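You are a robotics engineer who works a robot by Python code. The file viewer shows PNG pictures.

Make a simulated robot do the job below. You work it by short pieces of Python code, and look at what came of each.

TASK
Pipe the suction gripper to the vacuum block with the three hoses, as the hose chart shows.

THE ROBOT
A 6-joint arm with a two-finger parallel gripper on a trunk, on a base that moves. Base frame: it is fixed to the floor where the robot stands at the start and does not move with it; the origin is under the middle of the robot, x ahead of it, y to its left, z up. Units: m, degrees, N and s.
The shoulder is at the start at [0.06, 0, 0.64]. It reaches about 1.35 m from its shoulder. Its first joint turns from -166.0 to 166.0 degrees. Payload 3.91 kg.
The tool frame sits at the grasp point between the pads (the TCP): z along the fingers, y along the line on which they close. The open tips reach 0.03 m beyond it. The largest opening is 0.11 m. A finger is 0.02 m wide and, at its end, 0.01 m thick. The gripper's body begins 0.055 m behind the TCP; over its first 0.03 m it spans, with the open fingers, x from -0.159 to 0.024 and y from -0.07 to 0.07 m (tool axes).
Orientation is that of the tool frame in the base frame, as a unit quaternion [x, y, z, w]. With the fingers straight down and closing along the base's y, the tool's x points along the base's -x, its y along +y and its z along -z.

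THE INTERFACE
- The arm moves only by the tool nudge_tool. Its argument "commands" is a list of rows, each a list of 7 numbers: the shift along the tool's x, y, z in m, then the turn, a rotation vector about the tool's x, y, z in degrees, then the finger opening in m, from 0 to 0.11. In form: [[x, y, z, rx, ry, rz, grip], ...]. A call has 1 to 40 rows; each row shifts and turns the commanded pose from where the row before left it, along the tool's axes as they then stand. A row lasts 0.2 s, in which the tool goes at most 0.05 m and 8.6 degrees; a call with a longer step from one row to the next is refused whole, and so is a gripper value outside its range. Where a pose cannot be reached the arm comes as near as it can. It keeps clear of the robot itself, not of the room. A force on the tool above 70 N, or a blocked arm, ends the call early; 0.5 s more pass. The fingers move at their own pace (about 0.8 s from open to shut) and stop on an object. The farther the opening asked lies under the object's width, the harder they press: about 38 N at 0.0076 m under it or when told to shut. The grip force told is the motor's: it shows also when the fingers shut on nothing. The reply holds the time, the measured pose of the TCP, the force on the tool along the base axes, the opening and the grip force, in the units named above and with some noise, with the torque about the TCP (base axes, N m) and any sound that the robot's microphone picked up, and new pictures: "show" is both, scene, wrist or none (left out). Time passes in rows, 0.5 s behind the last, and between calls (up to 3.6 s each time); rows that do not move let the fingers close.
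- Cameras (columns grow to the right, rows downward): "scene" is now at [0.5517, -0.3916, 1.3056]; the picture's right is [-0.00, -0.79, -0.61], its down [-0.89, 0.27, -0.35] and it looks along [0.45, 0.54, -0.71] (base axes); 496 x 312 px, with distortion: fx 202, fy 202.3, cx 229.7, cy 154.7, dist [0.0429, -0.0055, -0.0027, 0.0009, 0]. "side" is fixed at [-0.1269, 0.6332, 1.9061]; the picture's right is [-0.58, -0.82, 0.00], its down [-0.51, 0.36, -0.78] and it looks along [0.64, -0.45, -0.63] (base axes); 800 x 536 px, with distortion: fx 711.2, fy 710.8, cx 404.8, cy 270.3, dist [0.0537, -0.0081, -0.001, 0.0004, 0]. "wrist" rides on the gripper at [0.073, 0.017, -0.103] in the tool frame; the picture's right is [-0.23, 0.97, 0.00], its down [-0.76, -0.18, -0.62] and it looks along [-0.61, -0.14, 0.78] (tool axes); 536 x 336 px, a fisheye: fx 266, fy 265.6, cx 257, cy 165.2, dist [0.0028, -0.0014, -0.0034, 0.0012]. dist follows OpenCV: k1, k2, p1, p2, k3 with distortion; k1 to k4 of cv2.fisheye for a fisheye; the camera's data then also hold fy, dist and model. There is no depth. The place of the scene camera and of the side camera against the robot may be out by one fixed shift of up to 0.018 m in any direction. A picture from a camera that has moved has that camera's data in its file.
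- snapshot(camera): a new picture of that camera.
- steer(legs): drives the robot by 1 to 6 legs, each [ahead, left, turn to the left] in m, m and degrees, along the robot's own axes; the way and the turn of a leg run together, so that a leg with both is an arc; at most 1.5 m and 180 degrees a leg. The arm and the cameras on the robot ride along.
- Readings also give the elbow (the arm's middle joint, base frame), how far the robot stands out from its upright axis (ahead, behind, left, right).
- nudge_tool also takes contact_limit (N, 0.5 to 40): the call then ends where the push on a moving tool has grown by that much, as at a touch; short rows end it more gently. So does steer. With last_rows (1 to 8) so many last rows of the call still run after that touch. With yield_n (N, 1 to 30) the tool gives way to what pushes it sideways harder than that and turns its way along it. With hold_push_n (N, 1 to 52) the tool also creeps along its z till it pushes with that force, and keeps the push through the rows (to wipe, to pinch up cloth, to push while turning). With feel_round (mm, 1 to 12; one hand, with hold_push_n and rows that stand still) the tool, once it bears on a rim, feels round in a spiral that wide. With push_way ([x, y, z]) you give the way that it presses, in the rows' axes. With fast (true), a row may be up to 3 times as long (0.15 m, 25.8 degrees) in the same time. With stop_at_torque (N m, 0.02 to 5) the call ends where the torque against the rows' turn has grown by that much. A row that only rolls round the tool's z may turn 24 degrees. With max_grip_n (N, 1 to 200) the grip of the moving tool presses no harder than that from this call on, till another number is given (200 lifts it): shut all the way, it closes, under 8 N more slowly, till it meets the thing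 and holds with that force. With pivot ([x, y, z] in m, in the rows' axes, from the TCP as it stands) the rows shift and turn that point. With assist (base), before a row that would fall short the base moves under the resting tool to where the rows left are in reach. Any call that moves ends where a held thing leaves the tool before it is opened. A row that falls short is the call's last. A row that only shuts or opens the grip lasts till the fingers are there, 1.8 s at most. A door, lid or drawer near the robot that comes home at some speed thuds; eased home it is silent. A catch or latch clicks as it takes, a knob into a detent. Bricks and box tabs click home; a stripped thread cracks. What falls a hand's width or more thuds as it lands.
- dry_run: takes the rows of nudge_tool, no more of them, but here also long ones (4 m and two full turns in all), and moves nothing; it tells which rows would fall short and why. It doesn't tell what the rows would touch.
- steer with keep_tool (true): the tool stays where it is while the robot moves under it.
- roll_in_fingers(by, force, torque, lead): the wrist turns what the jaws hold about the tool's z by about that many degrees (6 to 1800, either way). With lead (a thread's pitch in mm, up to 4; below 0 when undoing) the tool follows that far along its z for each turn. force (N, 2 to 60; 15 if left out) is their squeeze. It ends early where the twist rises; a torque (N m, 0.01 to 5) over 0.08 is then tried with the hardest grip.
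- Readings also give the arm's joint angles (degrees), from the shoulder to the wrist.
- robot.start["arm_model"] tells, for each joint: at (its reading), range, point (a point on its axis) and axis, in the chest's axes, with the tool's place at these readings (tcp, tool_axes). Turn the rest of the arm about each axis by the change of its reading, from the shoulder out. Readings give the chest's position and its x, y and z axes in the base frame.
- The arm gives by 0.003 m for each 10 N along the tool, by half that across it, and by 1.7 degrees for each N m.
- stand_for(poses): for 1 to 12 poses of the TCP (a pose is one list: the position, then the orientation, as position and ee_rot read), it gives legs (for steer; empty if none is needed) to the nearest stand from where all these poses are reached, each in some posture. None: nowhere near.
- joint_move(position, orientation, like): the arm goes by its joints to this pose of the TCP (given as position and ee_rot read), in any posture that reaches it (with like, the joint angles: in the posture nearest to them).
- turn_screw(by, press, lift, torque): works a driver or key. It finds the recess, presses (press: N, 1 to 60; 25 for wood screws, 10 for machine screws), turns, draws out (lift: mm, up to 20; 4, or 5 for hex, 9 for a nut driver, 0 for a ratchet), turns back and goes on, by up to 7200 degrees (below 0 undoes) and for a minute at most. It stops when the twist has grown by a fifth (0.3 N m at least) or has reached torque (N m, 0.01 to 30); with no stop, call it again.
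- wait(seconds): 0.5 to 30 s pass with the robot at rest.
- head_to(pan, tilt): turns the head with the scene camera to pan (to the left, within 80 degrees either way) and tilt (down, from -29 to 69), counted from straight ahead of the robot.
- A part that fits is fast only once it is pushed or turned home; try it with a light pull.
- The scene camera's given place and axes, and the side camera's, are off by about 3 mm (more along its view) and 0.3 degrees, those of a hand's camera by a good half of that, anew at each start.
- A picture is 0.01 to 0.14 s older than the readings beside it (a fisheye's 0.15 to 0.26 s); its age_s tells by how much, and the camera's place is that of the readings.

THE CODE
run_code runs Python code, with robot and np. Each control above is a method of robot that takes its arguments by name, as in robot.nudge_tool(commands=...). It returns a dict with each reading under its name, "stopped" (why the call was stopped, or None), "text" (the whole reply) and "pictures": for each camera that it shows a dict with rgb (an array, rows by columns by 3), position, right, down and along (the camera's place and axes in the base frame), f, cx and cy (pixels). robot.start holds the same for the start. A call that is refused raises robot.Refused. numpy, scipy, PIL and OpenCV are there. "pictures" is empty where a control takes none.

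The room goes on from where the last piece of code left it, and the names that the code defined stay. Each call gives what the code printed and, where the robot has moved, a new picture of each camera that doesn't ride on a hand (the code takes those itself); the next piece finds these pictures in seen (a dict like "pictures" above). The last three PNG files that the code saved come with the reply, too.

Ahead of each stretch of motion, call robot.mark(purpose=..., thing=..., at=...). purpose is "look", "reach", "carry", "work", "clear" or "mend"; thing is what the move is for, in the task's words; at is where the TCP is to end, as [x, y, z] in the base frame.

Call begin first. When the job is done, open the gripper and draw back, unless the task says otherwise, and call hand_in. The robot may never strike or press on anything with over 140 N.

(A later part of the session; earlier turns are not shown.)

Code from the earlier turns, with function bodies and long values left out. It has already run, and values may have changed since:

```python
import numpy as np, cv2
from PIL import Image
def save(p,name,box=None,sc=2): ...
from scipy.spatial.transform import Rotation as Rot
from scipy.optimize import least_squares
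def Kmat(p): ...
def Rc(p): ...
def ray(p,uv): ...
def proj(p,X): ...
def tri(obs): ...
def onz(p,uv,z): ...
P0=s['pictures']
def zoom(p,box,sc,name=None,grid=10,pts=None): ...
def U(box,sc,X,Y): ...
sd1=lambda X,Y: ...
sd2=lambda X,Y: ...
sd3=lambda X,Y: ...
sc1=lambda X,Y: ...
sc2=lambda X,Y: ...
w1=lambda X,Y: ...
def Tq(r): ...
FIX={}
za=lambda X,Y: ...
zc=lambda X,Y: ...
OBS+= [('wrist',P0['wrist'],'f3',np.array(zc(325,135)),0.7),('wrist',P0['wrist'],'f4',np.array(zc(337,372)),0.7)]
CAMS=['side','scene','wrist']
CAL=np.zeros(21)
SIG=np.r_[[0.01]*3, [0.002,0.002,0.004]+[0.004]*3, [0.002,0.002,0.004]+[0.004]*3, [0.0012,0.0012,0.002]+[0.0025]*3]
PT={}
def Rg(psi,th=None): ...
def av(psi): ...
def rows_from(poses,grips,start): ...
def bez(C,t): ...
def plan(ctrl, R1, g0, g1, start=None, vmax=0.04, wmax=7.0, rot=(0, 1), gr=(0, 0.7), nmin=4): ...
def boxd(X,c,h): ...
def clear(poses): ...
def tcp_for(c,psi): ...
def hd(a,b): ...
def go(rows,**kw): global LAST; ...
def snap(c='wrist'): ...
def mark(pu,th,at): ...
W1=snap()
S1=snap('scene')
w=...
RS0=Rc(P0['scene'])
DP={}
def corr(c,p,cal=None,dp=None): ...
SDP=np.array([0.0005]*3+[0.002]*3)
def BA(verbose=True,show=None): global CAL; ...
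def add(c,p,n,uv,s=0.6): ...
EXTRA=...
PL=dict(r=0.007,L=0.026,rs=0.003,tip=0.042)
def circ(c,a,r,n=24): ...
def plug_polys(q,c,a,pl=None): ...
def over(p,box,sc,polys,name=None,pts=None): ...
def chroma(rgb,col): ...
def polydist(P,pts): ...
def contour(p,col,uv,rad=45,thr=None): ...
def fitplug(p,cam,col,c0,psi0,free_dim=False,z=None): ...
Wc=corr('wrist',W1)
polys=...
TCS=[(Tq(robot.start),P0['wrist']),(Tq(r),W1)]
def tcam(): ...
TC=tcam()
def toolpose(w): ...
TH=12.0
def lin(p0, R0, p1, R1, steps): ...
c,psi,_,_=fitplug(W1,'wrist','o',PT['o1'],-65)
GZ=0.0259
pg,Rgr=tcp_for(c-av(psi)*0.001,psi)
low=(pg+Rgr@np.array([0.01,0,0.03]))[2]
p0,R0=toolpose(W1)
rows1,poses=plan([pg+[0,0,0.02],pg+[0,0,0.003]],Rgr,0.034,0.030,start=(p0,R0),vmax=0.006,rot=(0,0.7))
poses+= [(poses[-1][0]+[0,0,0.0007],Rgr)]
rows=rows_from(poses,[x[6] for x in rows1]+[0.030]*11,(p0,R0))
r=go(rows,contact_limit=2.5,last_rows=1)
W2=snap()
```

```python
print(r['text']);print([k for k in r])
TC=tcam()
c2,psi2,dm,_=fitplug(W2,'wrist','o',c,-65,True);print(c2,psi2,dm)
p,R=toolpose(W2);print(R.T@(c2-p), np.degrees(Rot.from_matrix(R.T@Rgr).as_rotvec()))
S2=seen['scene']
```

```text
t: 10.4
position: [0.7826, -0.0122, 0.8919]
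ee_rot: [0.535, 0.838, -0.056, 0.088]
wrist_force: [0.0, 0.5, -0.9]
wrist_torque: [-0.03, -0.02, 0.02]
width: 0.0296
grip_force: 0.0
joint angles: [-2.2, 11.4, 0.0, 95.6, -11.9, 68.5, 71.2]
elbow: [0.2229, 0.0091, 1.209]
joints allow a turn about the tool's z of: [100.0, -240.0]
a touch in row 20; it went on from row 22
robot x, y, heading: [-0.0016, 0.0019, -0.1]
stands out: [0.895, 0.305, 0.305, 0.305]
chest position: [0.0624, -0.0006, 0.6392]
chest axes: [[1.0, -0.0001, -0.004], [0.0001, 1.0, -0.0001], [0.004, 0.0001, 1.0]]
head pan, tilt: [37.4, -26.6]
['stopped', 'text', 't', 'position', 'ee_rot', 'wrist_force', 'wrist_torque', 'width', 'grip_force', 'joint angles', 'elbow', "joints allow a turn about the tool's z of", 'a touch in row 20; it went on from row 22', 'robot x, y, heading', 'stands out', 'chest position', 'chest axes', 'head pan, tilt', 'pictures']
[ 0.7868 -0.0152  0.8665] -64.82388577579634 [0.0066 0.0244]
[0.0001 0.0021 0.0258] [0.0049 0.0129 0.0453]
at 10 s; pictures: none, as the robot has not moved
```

```python
print(fitplug(w,'wrist','o',c,-65,True)[:3], fitplug(W1,'wrist','o',c,-65,True)[:3])
W2b=snap();S2b=snap('scene');print(W2b['position'],W2['position'],W2b['age_s'],W2['age_s'])
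print(fitplug(W2b,'wrist','o',c,-65,True)[:3])
for k in ['o2','b1','b2']:
    print(k,fitplug(W1,'wrist',k[0],PT[k],hd(k,k+'t'))[:2],fitplug(w,'wrist',k[0],PT[k],hd(k,k+'t'))[:2],fitplug(W2b,'wrist',k[0],PT[k],hd(k,k+'t'))[:2])
zoom(W2b,(0,0,536,336),2,'a.png',grid=50,pts=proj(corr('wrist',W2b),[PT[k] for k in ['1','b1','b2','g1','g1t']]))
zoom(S2b,(150,110,290,312),5,'b.png',pts=proj(corr('scene',S2b),[PT['2'],PT['3']]))
```

```text
(array([ 0.7852, -0.0193,  0.8665]), np.float64(-65.23906732477485), array([0.0069, 0.0244])) (array([ 0.7857, -0.0191,  0.8665]), np.float64(-65.05623316361321), array([0.0068, 0.0245]))
[0.7589 0.08   0.9773] [0.7589 0.08   0.9773] 0.164 0.164
(array([ 0.7868, -0.0152,  0.8665]), np.float64(-64.95629030784853), array([0.0066, 0.0245]))
o2 (array([ 0.7502, -0.036 ,  0.8666]), np.float64(-65.15784768871234)) (array([ 0.7496, -0.0361,  0.8666]), np.float64(-65.20259427335382)) (array([ 0.7523, -0.032 ,  0.8666]), np.float64(-64.70230635959975))
b1 (array([ 0.6734, -0.0912,  0.8664]), np.float64(119.87810236834501)) (array([ 0.6726, -0.0913,  0.8664]), np.float64(119.92464667610588)) (array([ 0.6765, -0.0864,  0.8664]), np.float64(119.00168973219317))
b2 (array([ 0.6403, -0.1117,  0.8665]), np.float64(120.72408011357562)) (array([ 0.6395, -0.1118,  0.8665]), np.float64(119.53660588010234)) (array([ 0.6449, -0.1064,  0.8665]), np.float64(129.19485043652028))
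at 10 s; pictures: a.png, b.png
```

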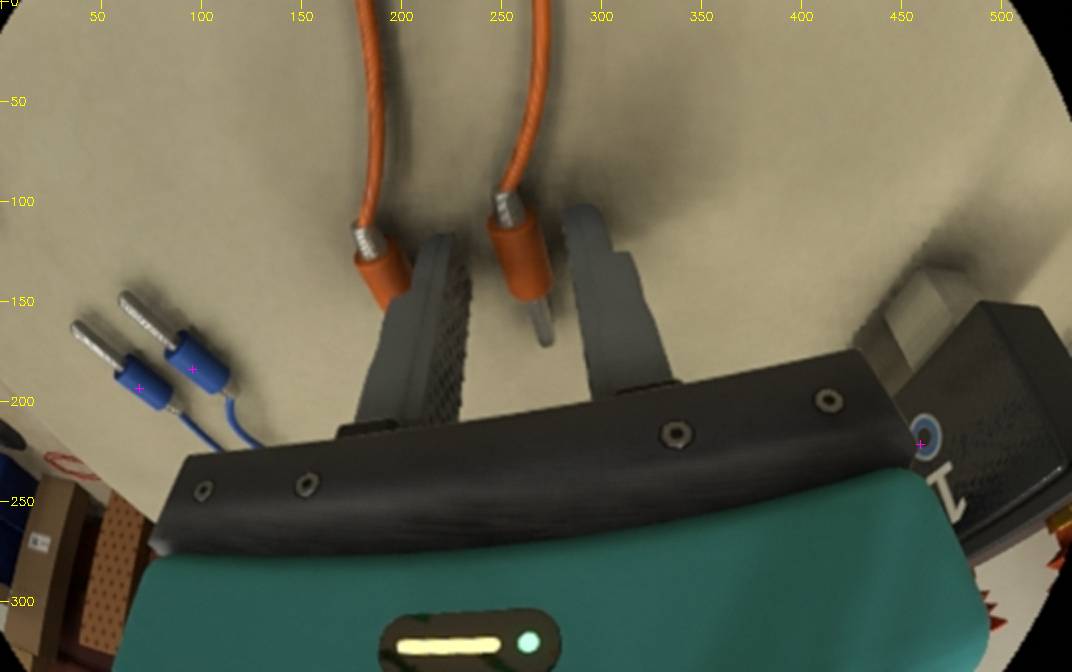

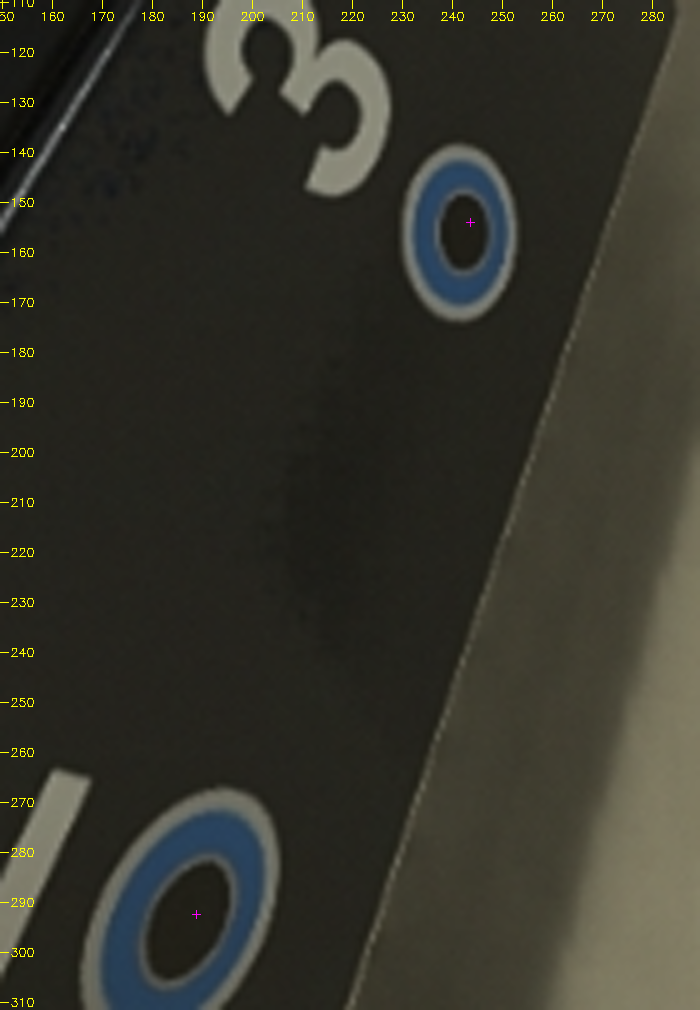

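```python
AX=lambda: np.array([-np.cos(np.radians(TH)),0,np.sin(np.radians(TH))])   # plug axis in tool frame
UP=lambda: np.array([-np.sin(np.radians(TH)),0,-np.cos(np.radians(TH))])  # world up in tool frame
YY=np.array([0,1.,0])
def row(d,g,rv=(0,0,0)): return [float(v) for v in (*d,*rv,g)]
r=go([row(-AX()*0.001+YY*0.002,0.022),row((0,0,0),0.0),row((0,0,0),0.0)])
W3=snap();TCS.append((Tq(r),W3))
def toolcam(w):
    # wrist picture with the camera placed in the tool frame
    q=dict(w);q['position']=TC[0].copy();q['right'],q['down'],q['along']=TC[1].T
    return corr('wrist',q,dp=np.zeros(6))
def inhand(w,col,name='a.png',gz=None):
    q=toolcam(w);gz=gz or GZ
    c0=np.array([0,0,gz]);pts=contour(w,col,proj(q,c0))
    def mk(x):
        a=AX()*np.cos(x[2]*10)+UP()*np.sin(x[2]*10)+YY*x[3]*10;a/=np.linalg.norm(a)
        return c0+AX()*x[0]+YY*x[1],a
    f=lambda x:np.r_[polydist(plug_polys(q,*mk(x))[0],pts),x[2]*10/0.003]
    s=least_squares(f,np.zeros(4),loss='soft_l1',x_scale=0.001);s=least_squares(f,s.x,loss='cauchy',f_scale=0.4,x_scale=0.001)
    c,a=mk(s.x);print('in hand: along %.4f side %.4f pitch %.2f yaw %.2f'%(s.x[0],s.x[1],np.degrees(s.x[2]*10),np.degrees(s.x[3]*10)))
    if name: over(w,(200,70,320,210),7,plug_polys(q,c,a),name)
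    return c,a
c_t,a_t=inhand(W3,'o')
```

```text
t: 11.2 | position: [0.7823, -0.0107, 0.8921] | ee_rot: [0.535, 0.839, -0.056, 0.088] | wrist_force: [-0.4, -0.9, -0.3] | mean force: [-0.37, -0.54, -0.01] | wrist_torque: [-0.03, -0.02, 0.0] | width: 0.0124 | grip_force: 37.9 |  | J [-2.3, 11.6, 0.0, 95.4, -12.0, 68.6, 71.4] | stopped: None
in hand: along -0.0003 side -0.0016 pitch 10.04 yaw -9.60
at 11 s; pictures: scene, side, a.png
```

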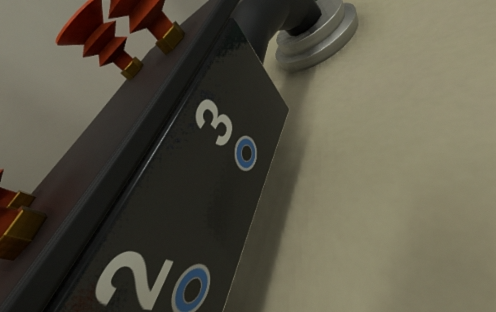

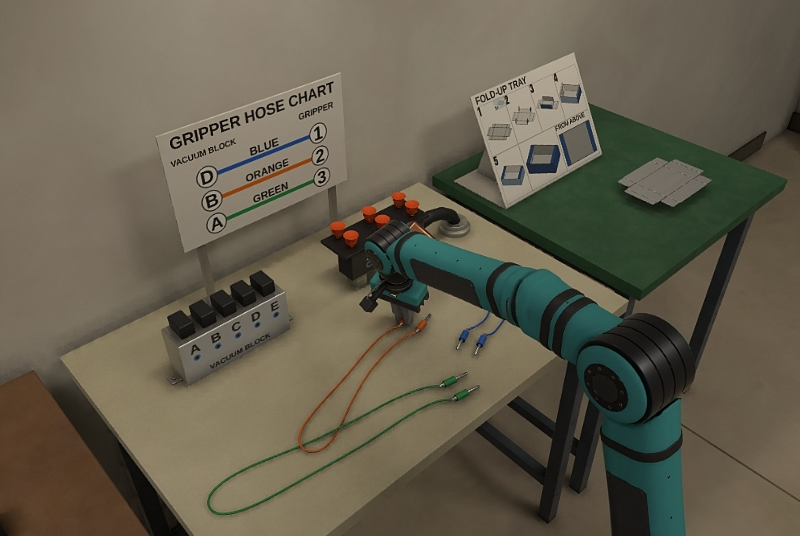

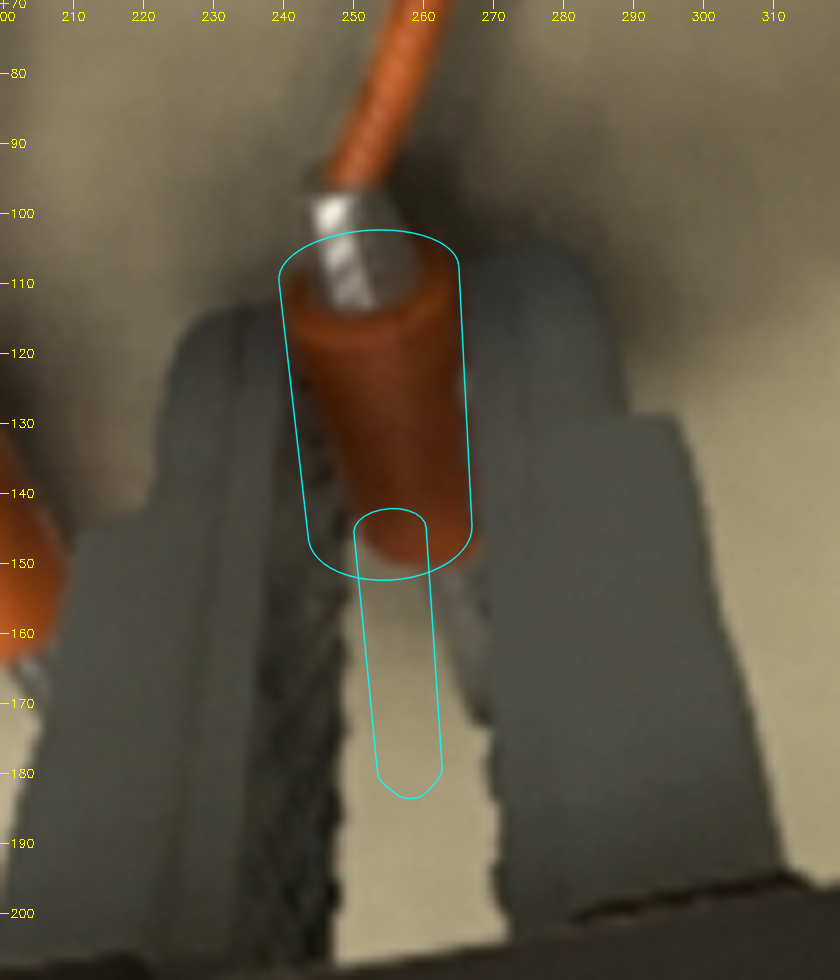

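```python
def showhand(w,along,side=0,up=0,pitch=0,yaw=0,name='a.png',pts=None,box=(225,85,300,200),sc=9,gain=1.6):
    q=toolcam(w)
    a=AX()*np.cos(np.radians(pitch))+UP()*np.sin(np.radians(pitch))+YY*np.radians(yaw);a/=np.linalg.norm(a)
    c=np.array([0,0,GZ])+AX()*along+YY*side+UP()*up
    rgb=(255*(w['rgb']/255.)**(1/gain)).astype(np.uint8)
    im=np.hstack([zoom(rgb,box,sc),over(rgb,box,sc,plug_polys(q,c,a),pts=pts)])
    if name: Image.fromarray(im).save(name)
    return c,a
c_t,a_t=showhand(W3,0.0008)
print(proj(toolcam(W3),c_t+a_t*PL['tip']))
```

```text
[270.7453 172.8109]
at 11 s; pictures: a.png
```

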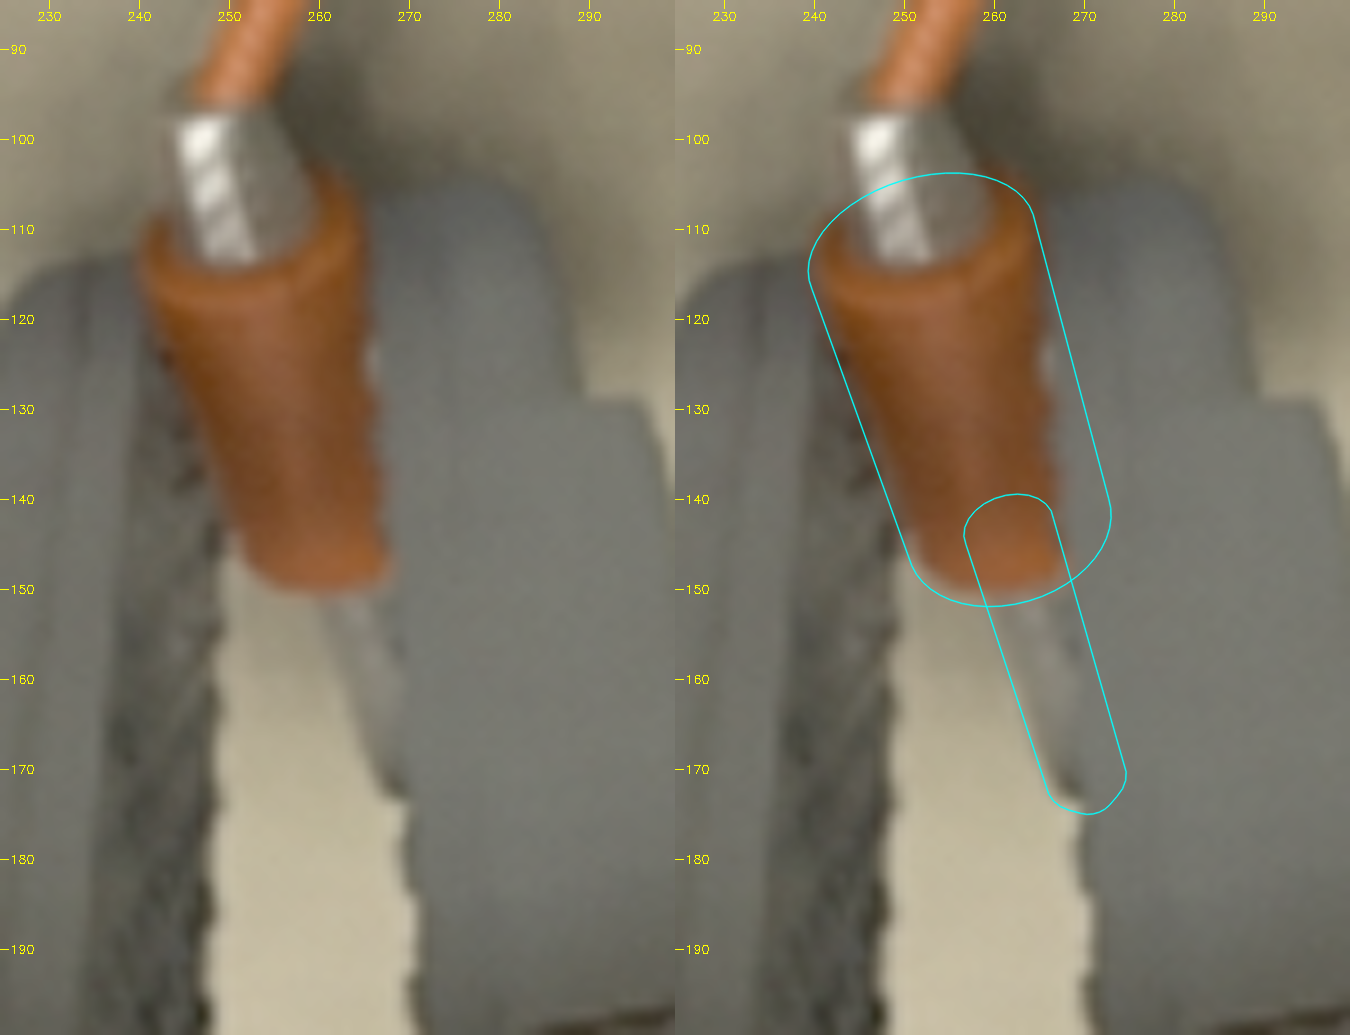

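```python
HP=7.1;NB=av(HP);LB=av(HP+90)
def pre_port(k,stand,along=0.0):
    R=Rg(HP);tip=np.array([0,0,GZ])+AX()*(along+PL['tip'])
    return PT[k]-NB*stand-R@tip,R
p0,R0=toolpose(W3)
pp,Rp=pre_port('B',0.012)
rows,poses=plan([p0+[-0.01,0,0.13],np.array([0.76,0.15,1.02]),pp-NB*0.07+[0,0,0.01],pp],Rp,0,0,start=(p0,R0),vmax=0.028,wmax=6,rot=(0.15,0.85))
print(len(rows),clear(poses),robot.dry_run(commands=rows)['text'])
mark('carry','orange hose, first end, to port B',pp+NB*0.032)
r=go(rows)
W4=snap();S4=snap('scene');TCS.append((Tq(r),W4));print(toolpose(W4)[0],pp)
zoom(W4,(0,0,536,336),2.5,'a.png',grid=50,pts=proj(corr('wrist',W4),[PT[k] for k in 'ABCDE']))
showhand(W4,0,0.0003,name='b.png')
```

```text
22 {'vb': (0.028, 0), 'gr': (0.038, 0), 'chart': (0.093, 0)} every row is in reach
t: 16.1 | position: [0.828, 0.3479, 0.942] | ee_rot: [-0.06, 0.993, 0.008, 0.102] | wrist_force: [-0.1, 0.5, 0.0] | wrist_torque: [0.01, -0.01, -0.01] | width: 0.0125 | grip_force: 37.8 |  | J [-25.3, 20.3, 0.0, 77.9, -3.7, 70.2, 19.2] | stopped: None
[0.8284 0.347  0.9426] [0.8288 0.3468 0.9435]
at 16 s; pictures: scene, side, a.png, b.png
```

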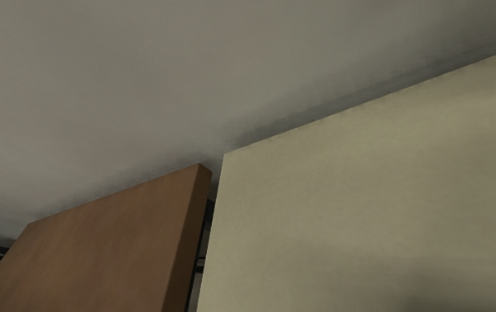

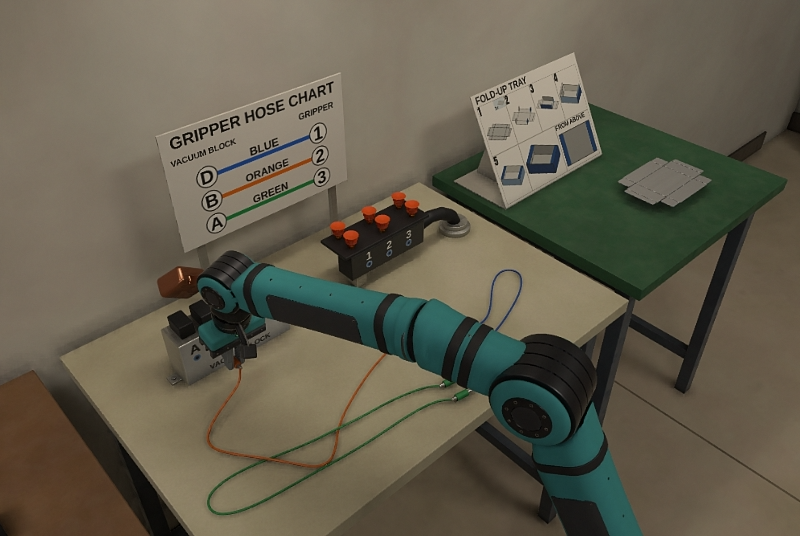

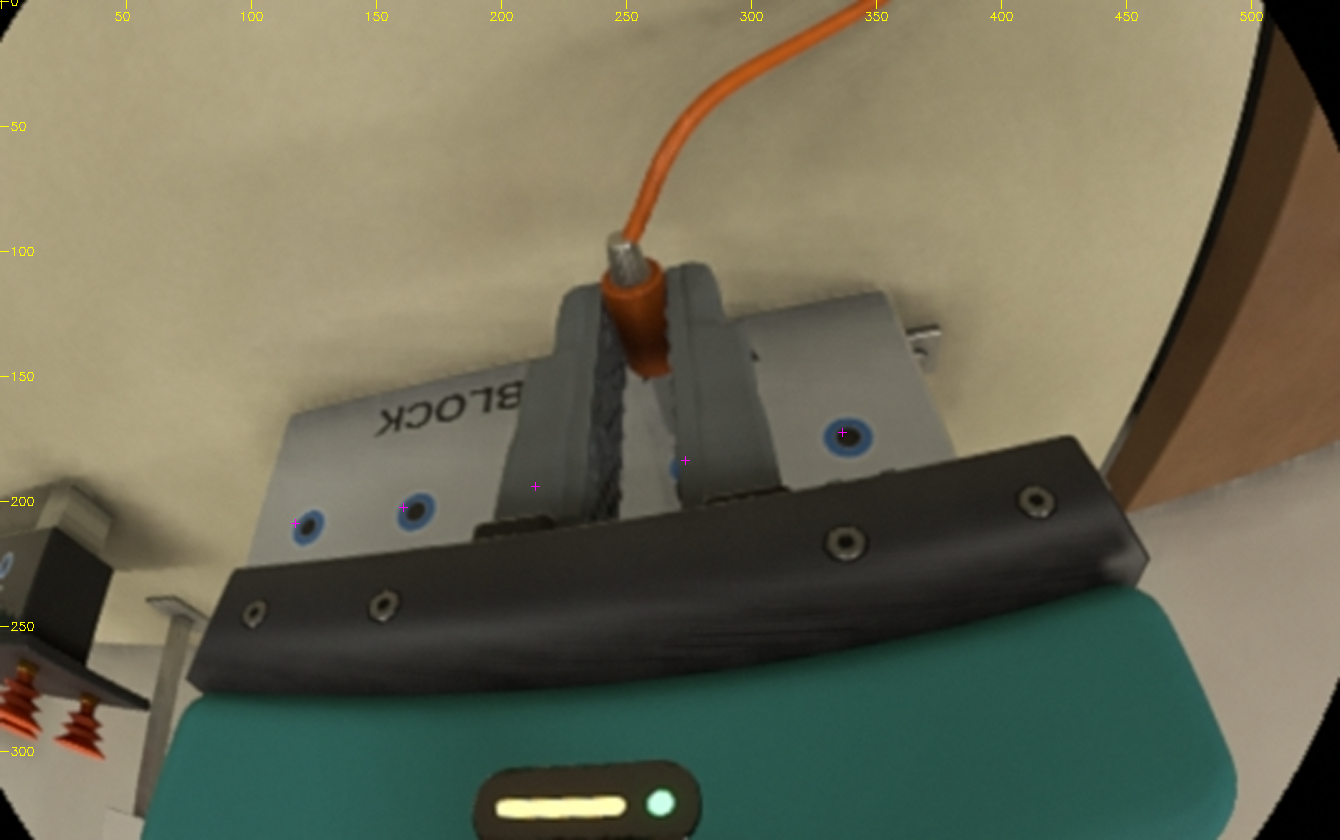

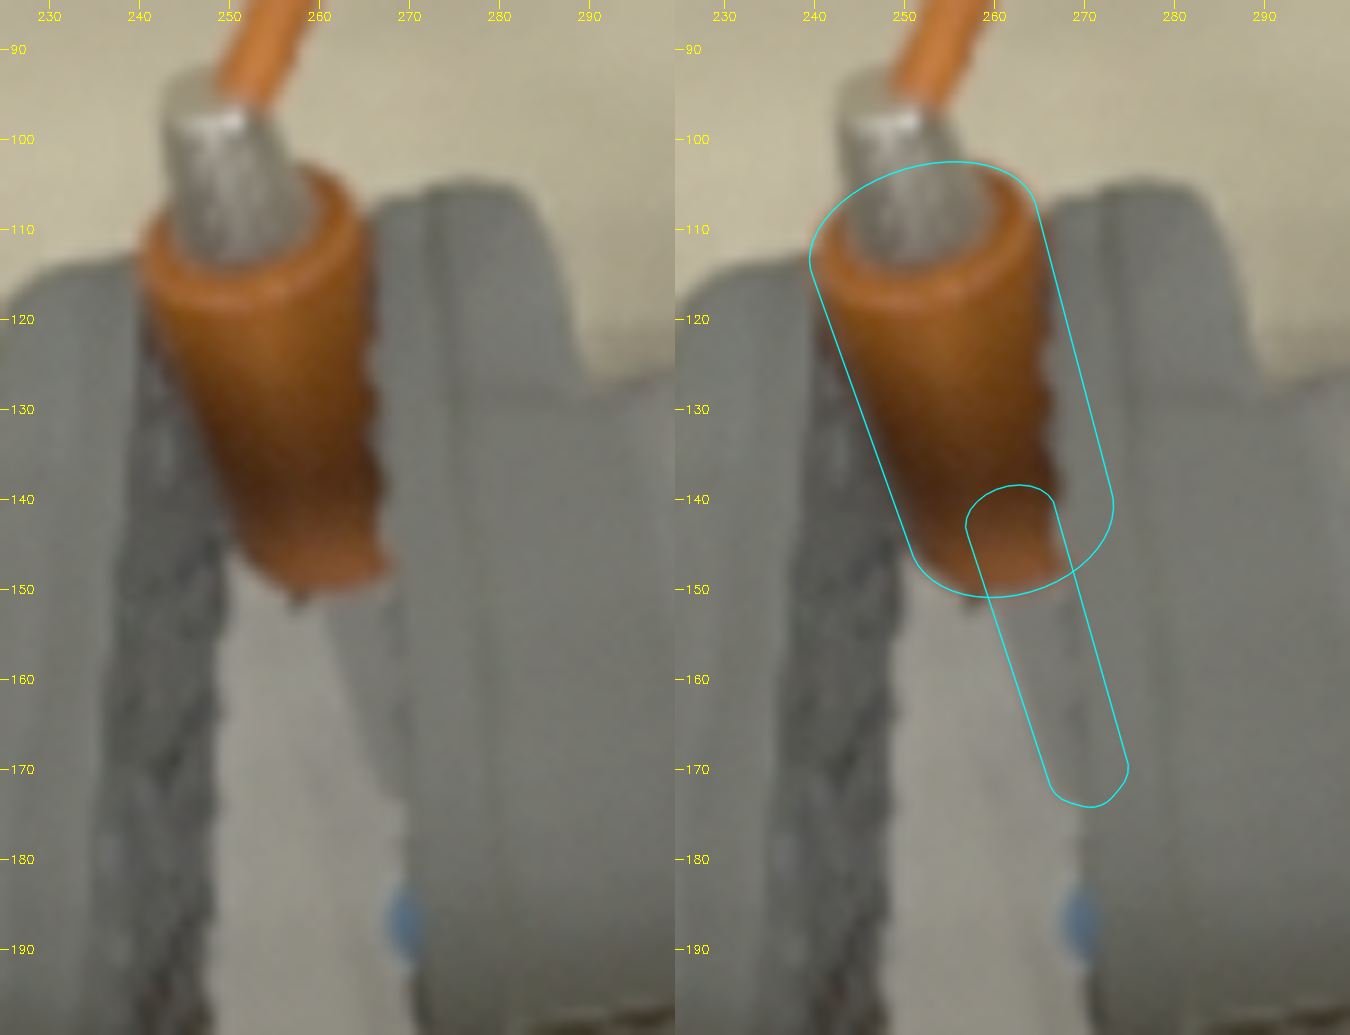

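```python
def ringfit(p,uv,rad=16,sc=6):
    x0,y0=int(round(uv[0]))-rad,int(round(uv[1]))-rad
    im=cv2.resize(p['rgb'][y0:y0+2*rad+1,x0:x0+2*rad+1].astype(np.float32),None,fx=sc,fy=sc,interpolation=cv2.INTER_CUBIC)
    bl=im[...,2]-im[...,0];base=np.median(bl);m=(bl>base+0.5*(np.percentile(bl,99)-base)).astype(np.uint8)
    cs,_=cv2.findContours(m,cv2.RETR_EXTERNAL,cv2.CHAIN_APPROX_NONE);c=max(cs,key=cv2.contourArea)
    h=np.zeros_like(m);cv2.fillConvexPoly(h,cv2.convexHull(c),1);M=cv2.moments(h,True)
    outer=np.array([M['m10'],M['m01']])/M['m00']
    b=im[...,2];hi=np.percentile(b[m>0],50);inner=cv2.erode(h,np.ones((2*sc+1,2*sc+1),np.uint8));lo=b[inner>0].min()
    d=((b<(hi+lo)/2)&(inner>0)).astype(np.uint8);M2=cv2.moments(d,True);hole=np.array([M2['m10'],M2['m01']])/M2['m00']
    f=lambda v:(v+.5)/sc-.5+[x0,y0]
    return f(outer),f(hole),np.sqrt(M['m00']/np.pi)/sc,np.sqrt(M2['m00']/np.pi)/sc
OFF={'A':0.09,'B':0.045,'C':0,'D':-0.045,'E':-0.09,'1':0.06,'2':0,'3':-0.06}
def portfit(w,target,seen_uv,extra=None):
    # pose of the port row in the tool frame; returns target port and row direction
    q=toolcam(w);p,R=toolpose(w)
    c0=R.T@(PT[target]-p);l0=R.T@LB;n0=R.T@NB;u0=R.T@np.array([0,0,1.])
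    def mk(x): 
        l=l0-n0*x[3]+u0*x[4];return c0+x[:3],l/np.linalg.norm(l)
    def f(x):
        c,l=mk(x)
        e=[(proj(q,c+l*(OFF[k]-OFF[target]))-uv)/0.2 for k,uv in seen_uv.items()]
        return np.r_[np.concatenate(e),x[3]/0.012,x[4]/0.006,x[:3]/0.004]
    s=least_squares(f,np.zeros(5),x_scale=0.001);c,l=mk(s.x)
    C=np.linalg.inv(s.jac.T@s.jac)[:3,:3];B=np.array([AX(),YY,UP()])
    print('res px',np.round(s.fun[:-5]*0.2,2),'yaw,roll',np.degrees(s.x[3:]),'sd',np.sqrt(np.diag(B@C@B.T)),'base',p+R@c)
    return c,l
uvs={}
for k,g in {'A':(338.5,174),'D':(166,204),'E':(123,210.5)}.items():
    o,h,ro,rh=ringfit(W4,g,13);print(k,o,h,ro,rh);uvs[k]=(o+h)/2
cB,lB=portfit(W4,'B',uvs)
tip=np.array([0,0.0003,GZ])+AX()*PL['tip']
B3=lambda: np.array([AX(),YY,UP()])
print('port - tip (along, left, up)',B3()@(cB-tip),'row dir',B3()@lB)
q=toolcam(W4)
def circ2(c,u,v,r): t=np.linspace(0,2*np.pi,30);return c+r*(np.outer(np.cos(t),u)+np.outer(np.sin(t),v))
over(W4,(100,150,360,230),5,[proj(q,circ2(cB+lB*(OFF[k]-OFF['B']),lB,UP(),rr)) for k in 'ABDE' for rr in (0.0035,0.007)],'a.png')
```

```text
A [338.8178 174.5805] [338.8806 174.3449] 8.857457028008746 4.249146278918535
D [166.0647 204.403 ] [165.8733 204.2159] 7.572901105968545 3.5133104091305074
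E [123.0503 210.7605] [122.7376 210.4887] 6.594960892264779 2.889081613773073
res px [ 0.01  0.   -0.04 -0.    0.02 -0.  ] yaw,roll [ 0.1006 -0.0528] sd [0.0005 0.0002 0.0003] base [0.8918 0.3568 0.9173]
port - tip (along, left, up) [0.017  0.0016 0.0002] row dir [-0.0038  1.     -0.0049]
at 16 s; pictures: a.png
```

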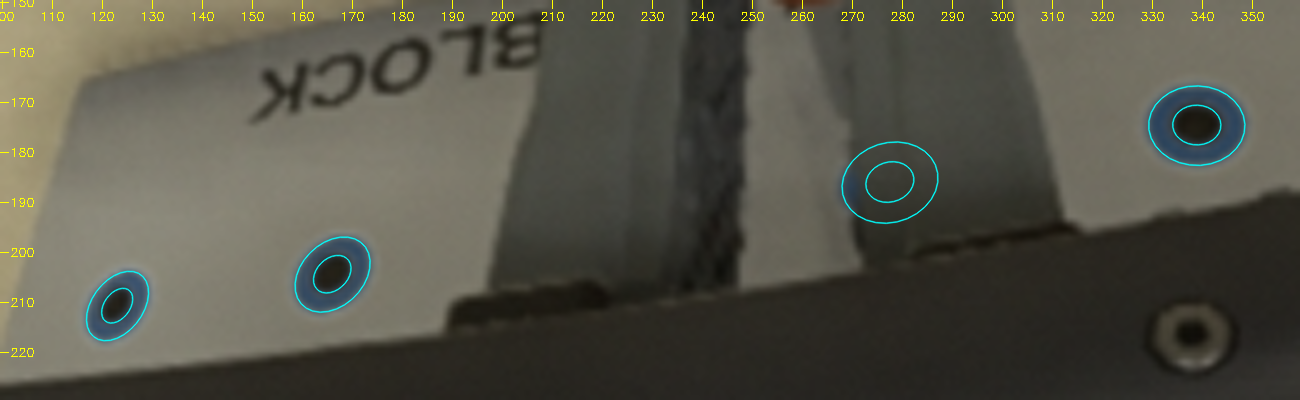

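```python
def lead_in(d,depth=0.028):
    # d: port - tip (along,left,up); line up on the first stretch, slow at the mouth
    lat=YY*d[1]+UP()*d[2];a=d[0]-0.003;n=max(3,int(np.ceil(a/0.004)))
    w=np.arange(n,0,-1.)-0.8;w/=w.sum()
    rows=[row(AX()*a/n+lat*w[i],0) for i in range(n)]
    rows+=[row(AX()*0.0012,0)]*5
    rows+=[row(AX()*0.0018,0)]*int(round((depth-0.003)/0.0018))
    return rows
def where(w,ref):
    p,R=toolpose(w);p0,R0=toolpose(ref);return B3()@(R0.T@(p+R@tip-(p0+R0@tip)))
def rep(r):
    print('  force along/left/up',np.round(np.array([NB,LB,[0,0,1]])@np.array(r.get('mean force',r['wrist_force'])),1),[k for k in r if k not in KEYS0], {k:r[k] for k in r if 'sound' in k})
KEYS0=set(robot.start)|{"joints allow a turn about the tool's z of",'mean force'}
d=B3()@(cB-tip)
mark('work','orange hose, first end, into port B',toolpose(W4)[0]+NB*0.04)
r=go(lead_in(d),contact_limit=6);rep(r)
W5=snap();print('moved',where(W5,W4))
zoom(W5,(0,0,536,336),2.5,'a.png',grid=50)
showhand(W5,0,0.0003,name='b.png')
```

```text
t: 18.1 | position: [0.8439, 0.3509, 0.9445] | ee_rot: [-0.061, 0.993, 0.008, 0.104] | wrist_force: [-0.3, 1.8, 2.9] | wrist_torque: [0.07, -0.11, 0.06] | width: 0.0124 | grip_force: 37.8 |  | J [-25.0, 21.8, 0.0, 75.6, -3.6, 70.8, 18.8] | stopped: stopped in row 8: the force on the tool changed by as much as was asked; the commanded pose now lies on the row's line, as far along as the tool got
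  >> stopped in row 8: the force on the tool changed by as much as was asked; the commanded pose now lies on the row's line, as far along as the tool got
  force along/left/up [-0.1  1.8  2.9] ['stopped in row 8'] {}
moved [0.0147 0.0022 0.0025]
at 18 s; pictures: scene, side, a.png, b.png
```

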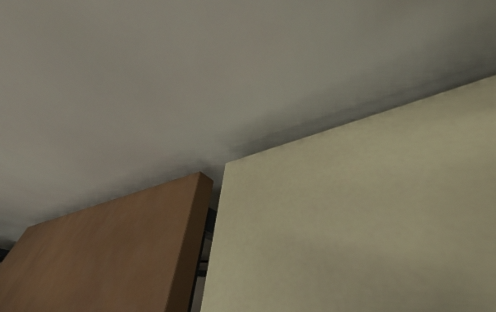

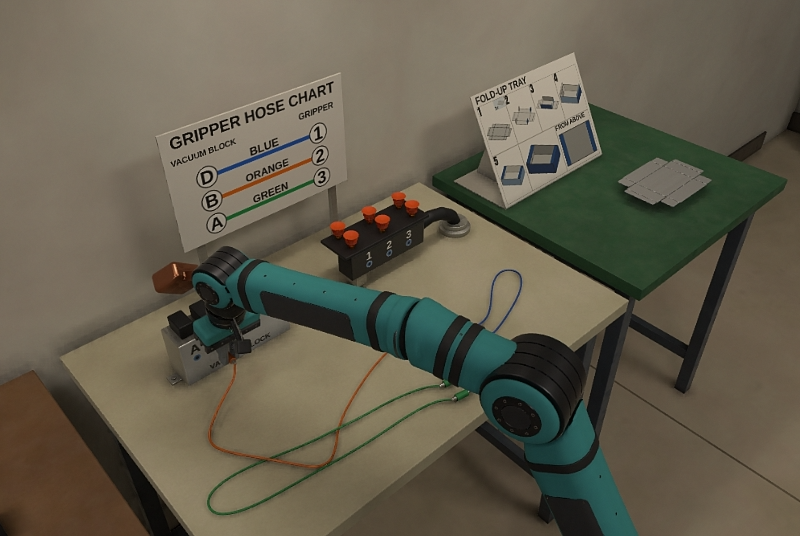

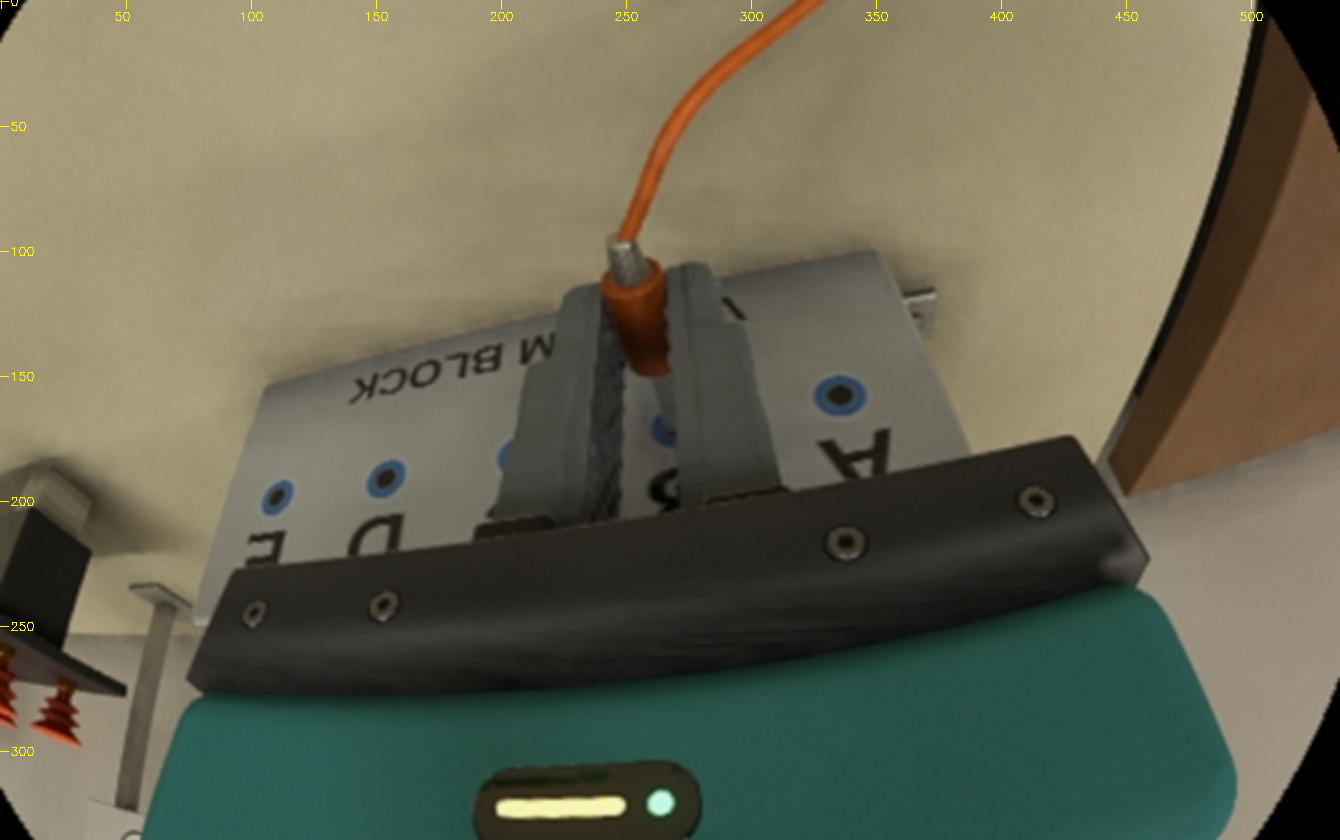

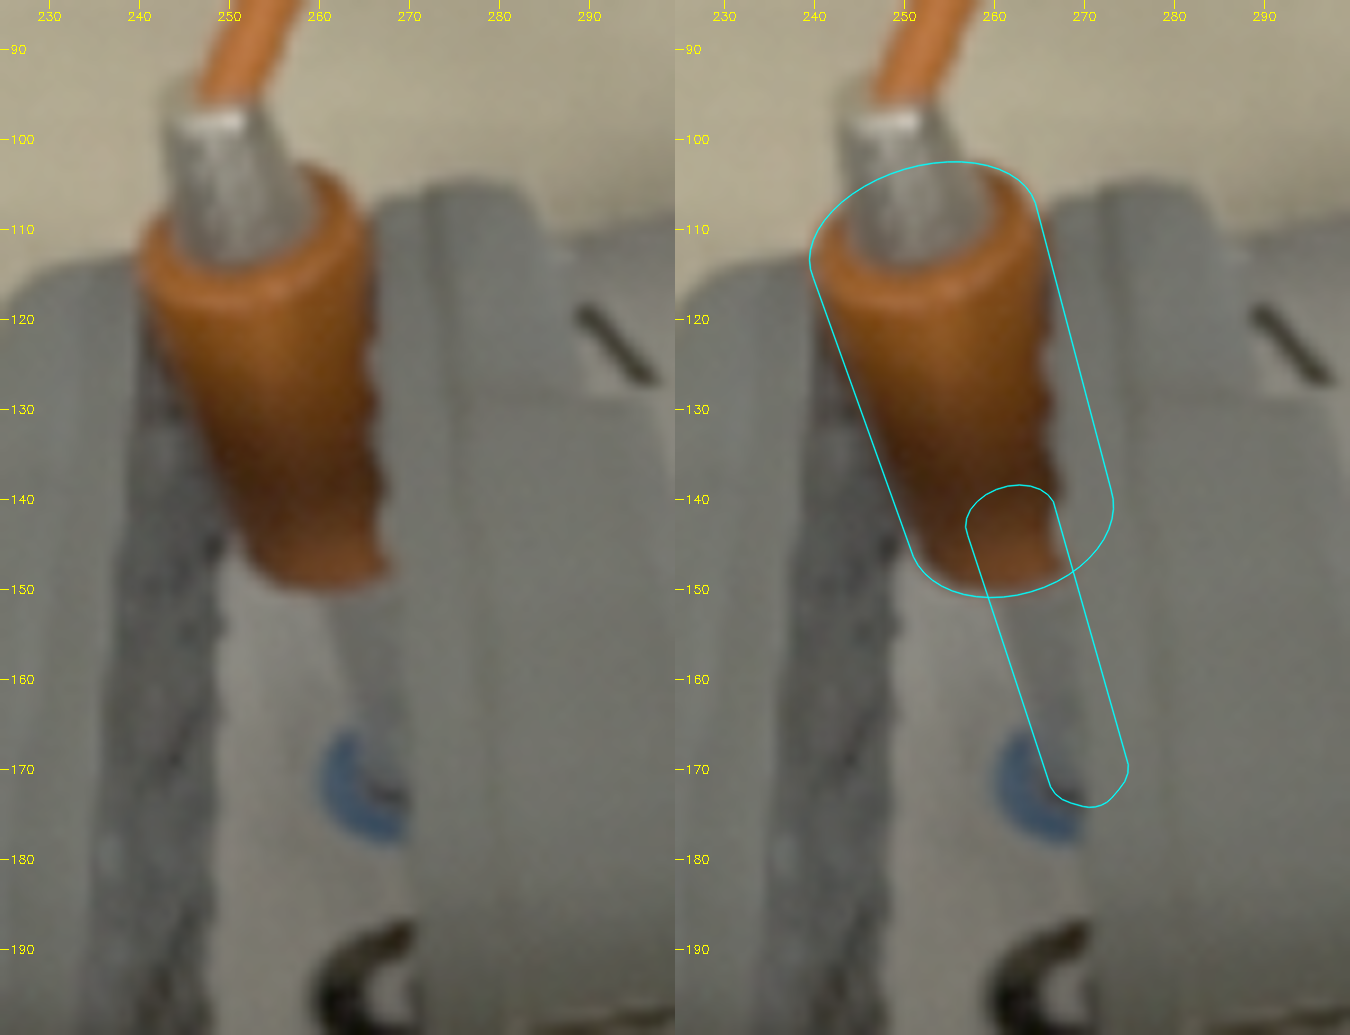

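```python
def ports(w,target,keys,guess=None,rad=13):
    q=toolcam(w);uvs={}
    for k in keys:
        g=guess[k] if isinstance(guess,dict) else proj(q,guess[0]+guess[1]*(OFF[k]-OFF[target]))
        o,h,ro,rh=ringfit(w,g,rad);uvs[k]=(o+h)/2
        if np.linalg.norm(o-h)>0.8: print('odd',k,o,h,ro,rh)
    c,l=portfit(w,target,uvs);d=B3()@(c-tip);print('port - tip (along, left, up)',d)
    return c,l,d
cB5,lB5,d5=ports(W5,'B','ADE',{'A':(336,158),'D':(154,191),'E':(111,199)})
print(r['text'])
```

```text
res px [ 0.01  0.01 -0.05  0.    0.03 -0.01] yaw,roll [ 0.1039 -0.1059] sd [0.0004 0.0002 0.0003] base [0.8899 0.3567 0.9174]
port - tip (along, left, up) [ 0.0004 -0.0004 -0.0021]
t: 18.1
position: [0.8439, 0.3509, 0.9445]
ee_rot: [-0.061, 0.993, 0.008, 0.104]
wrist_force: [-0.3, 1.8, 2.9]
wrist_torque: [0.07, -0.11, 0.06]
width: 0.0124
grip_force: 37.8
joint angles: [-25.0, 21.8, 0.0, 75.6, -3.6, 70.8, 18.8]
elbow: [0.2959, 0.1122, 1.1741]
joints allow a turn about the tool's z of: [150.0, -190.0]
robot x, y, heading: [-0.0016, 0.0019, -0.1]
stands out: [0.984, 0.305, 0.436, 0.305]
chest position: [0.0625, 0.001, 0.64]
chest axes: [[1.0, 0.0, -0.0042], [0.0, 1.0, -0.0017], [0.0042, 0.0017, 1.0]]
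head pan, tilt: [37.4, -26.6]
stopped in row 8: the force on the tool changed by as much as was asked; the commanded pose now lies on the row's line, as far along as the tool got
at 18 s; pictures: none, as the robot has not moved
```

```python
rows=[row(AX()*0.0007+UP()*0.001+YY*0.0002,0)]*2+[row(AX()*0.0015,0)]*18
r=go(rows,contact_limit=10);rep(r)
W6=snap();print('moved',where(W6,W5))
zoom(W6,(0,0,536,336),2.5,'a.png',grid=50)
showhand(W6,0,0.0003,name='b.png')
```

```text
t: 21.8 | position: [0.8606, 0.3534, 0.9446] | ee_rot: [-0.063, 0.993, 0.01, 0.101] | wrist_force: [-0.4, 2.2, 0.3] | wrist_torque: [0.01, 0.02, 0.04] | width: 0.0124 | grip_force: 38.3 |  | J [-24.7, 23.7, 0.0, 72.5, -3.4, 72.3, 18.3] | stopped: stopped in row 16: the force on the tool changed by as much as was asked; the commanded pose now lies on the row's line, as far along as the tool got
  >> stopped in row 16: the force on the tool changed by as much as was asked; the commanded pose now lies on the row's line, as far along as the tool got
  force along/left/up [-0.1  2.2  0.3] ['stopped in row 16'] {}
moved [ 0.0184  0.001  -0.0003]
at 22 s; pictures: scene, side, a.png, b.png
```

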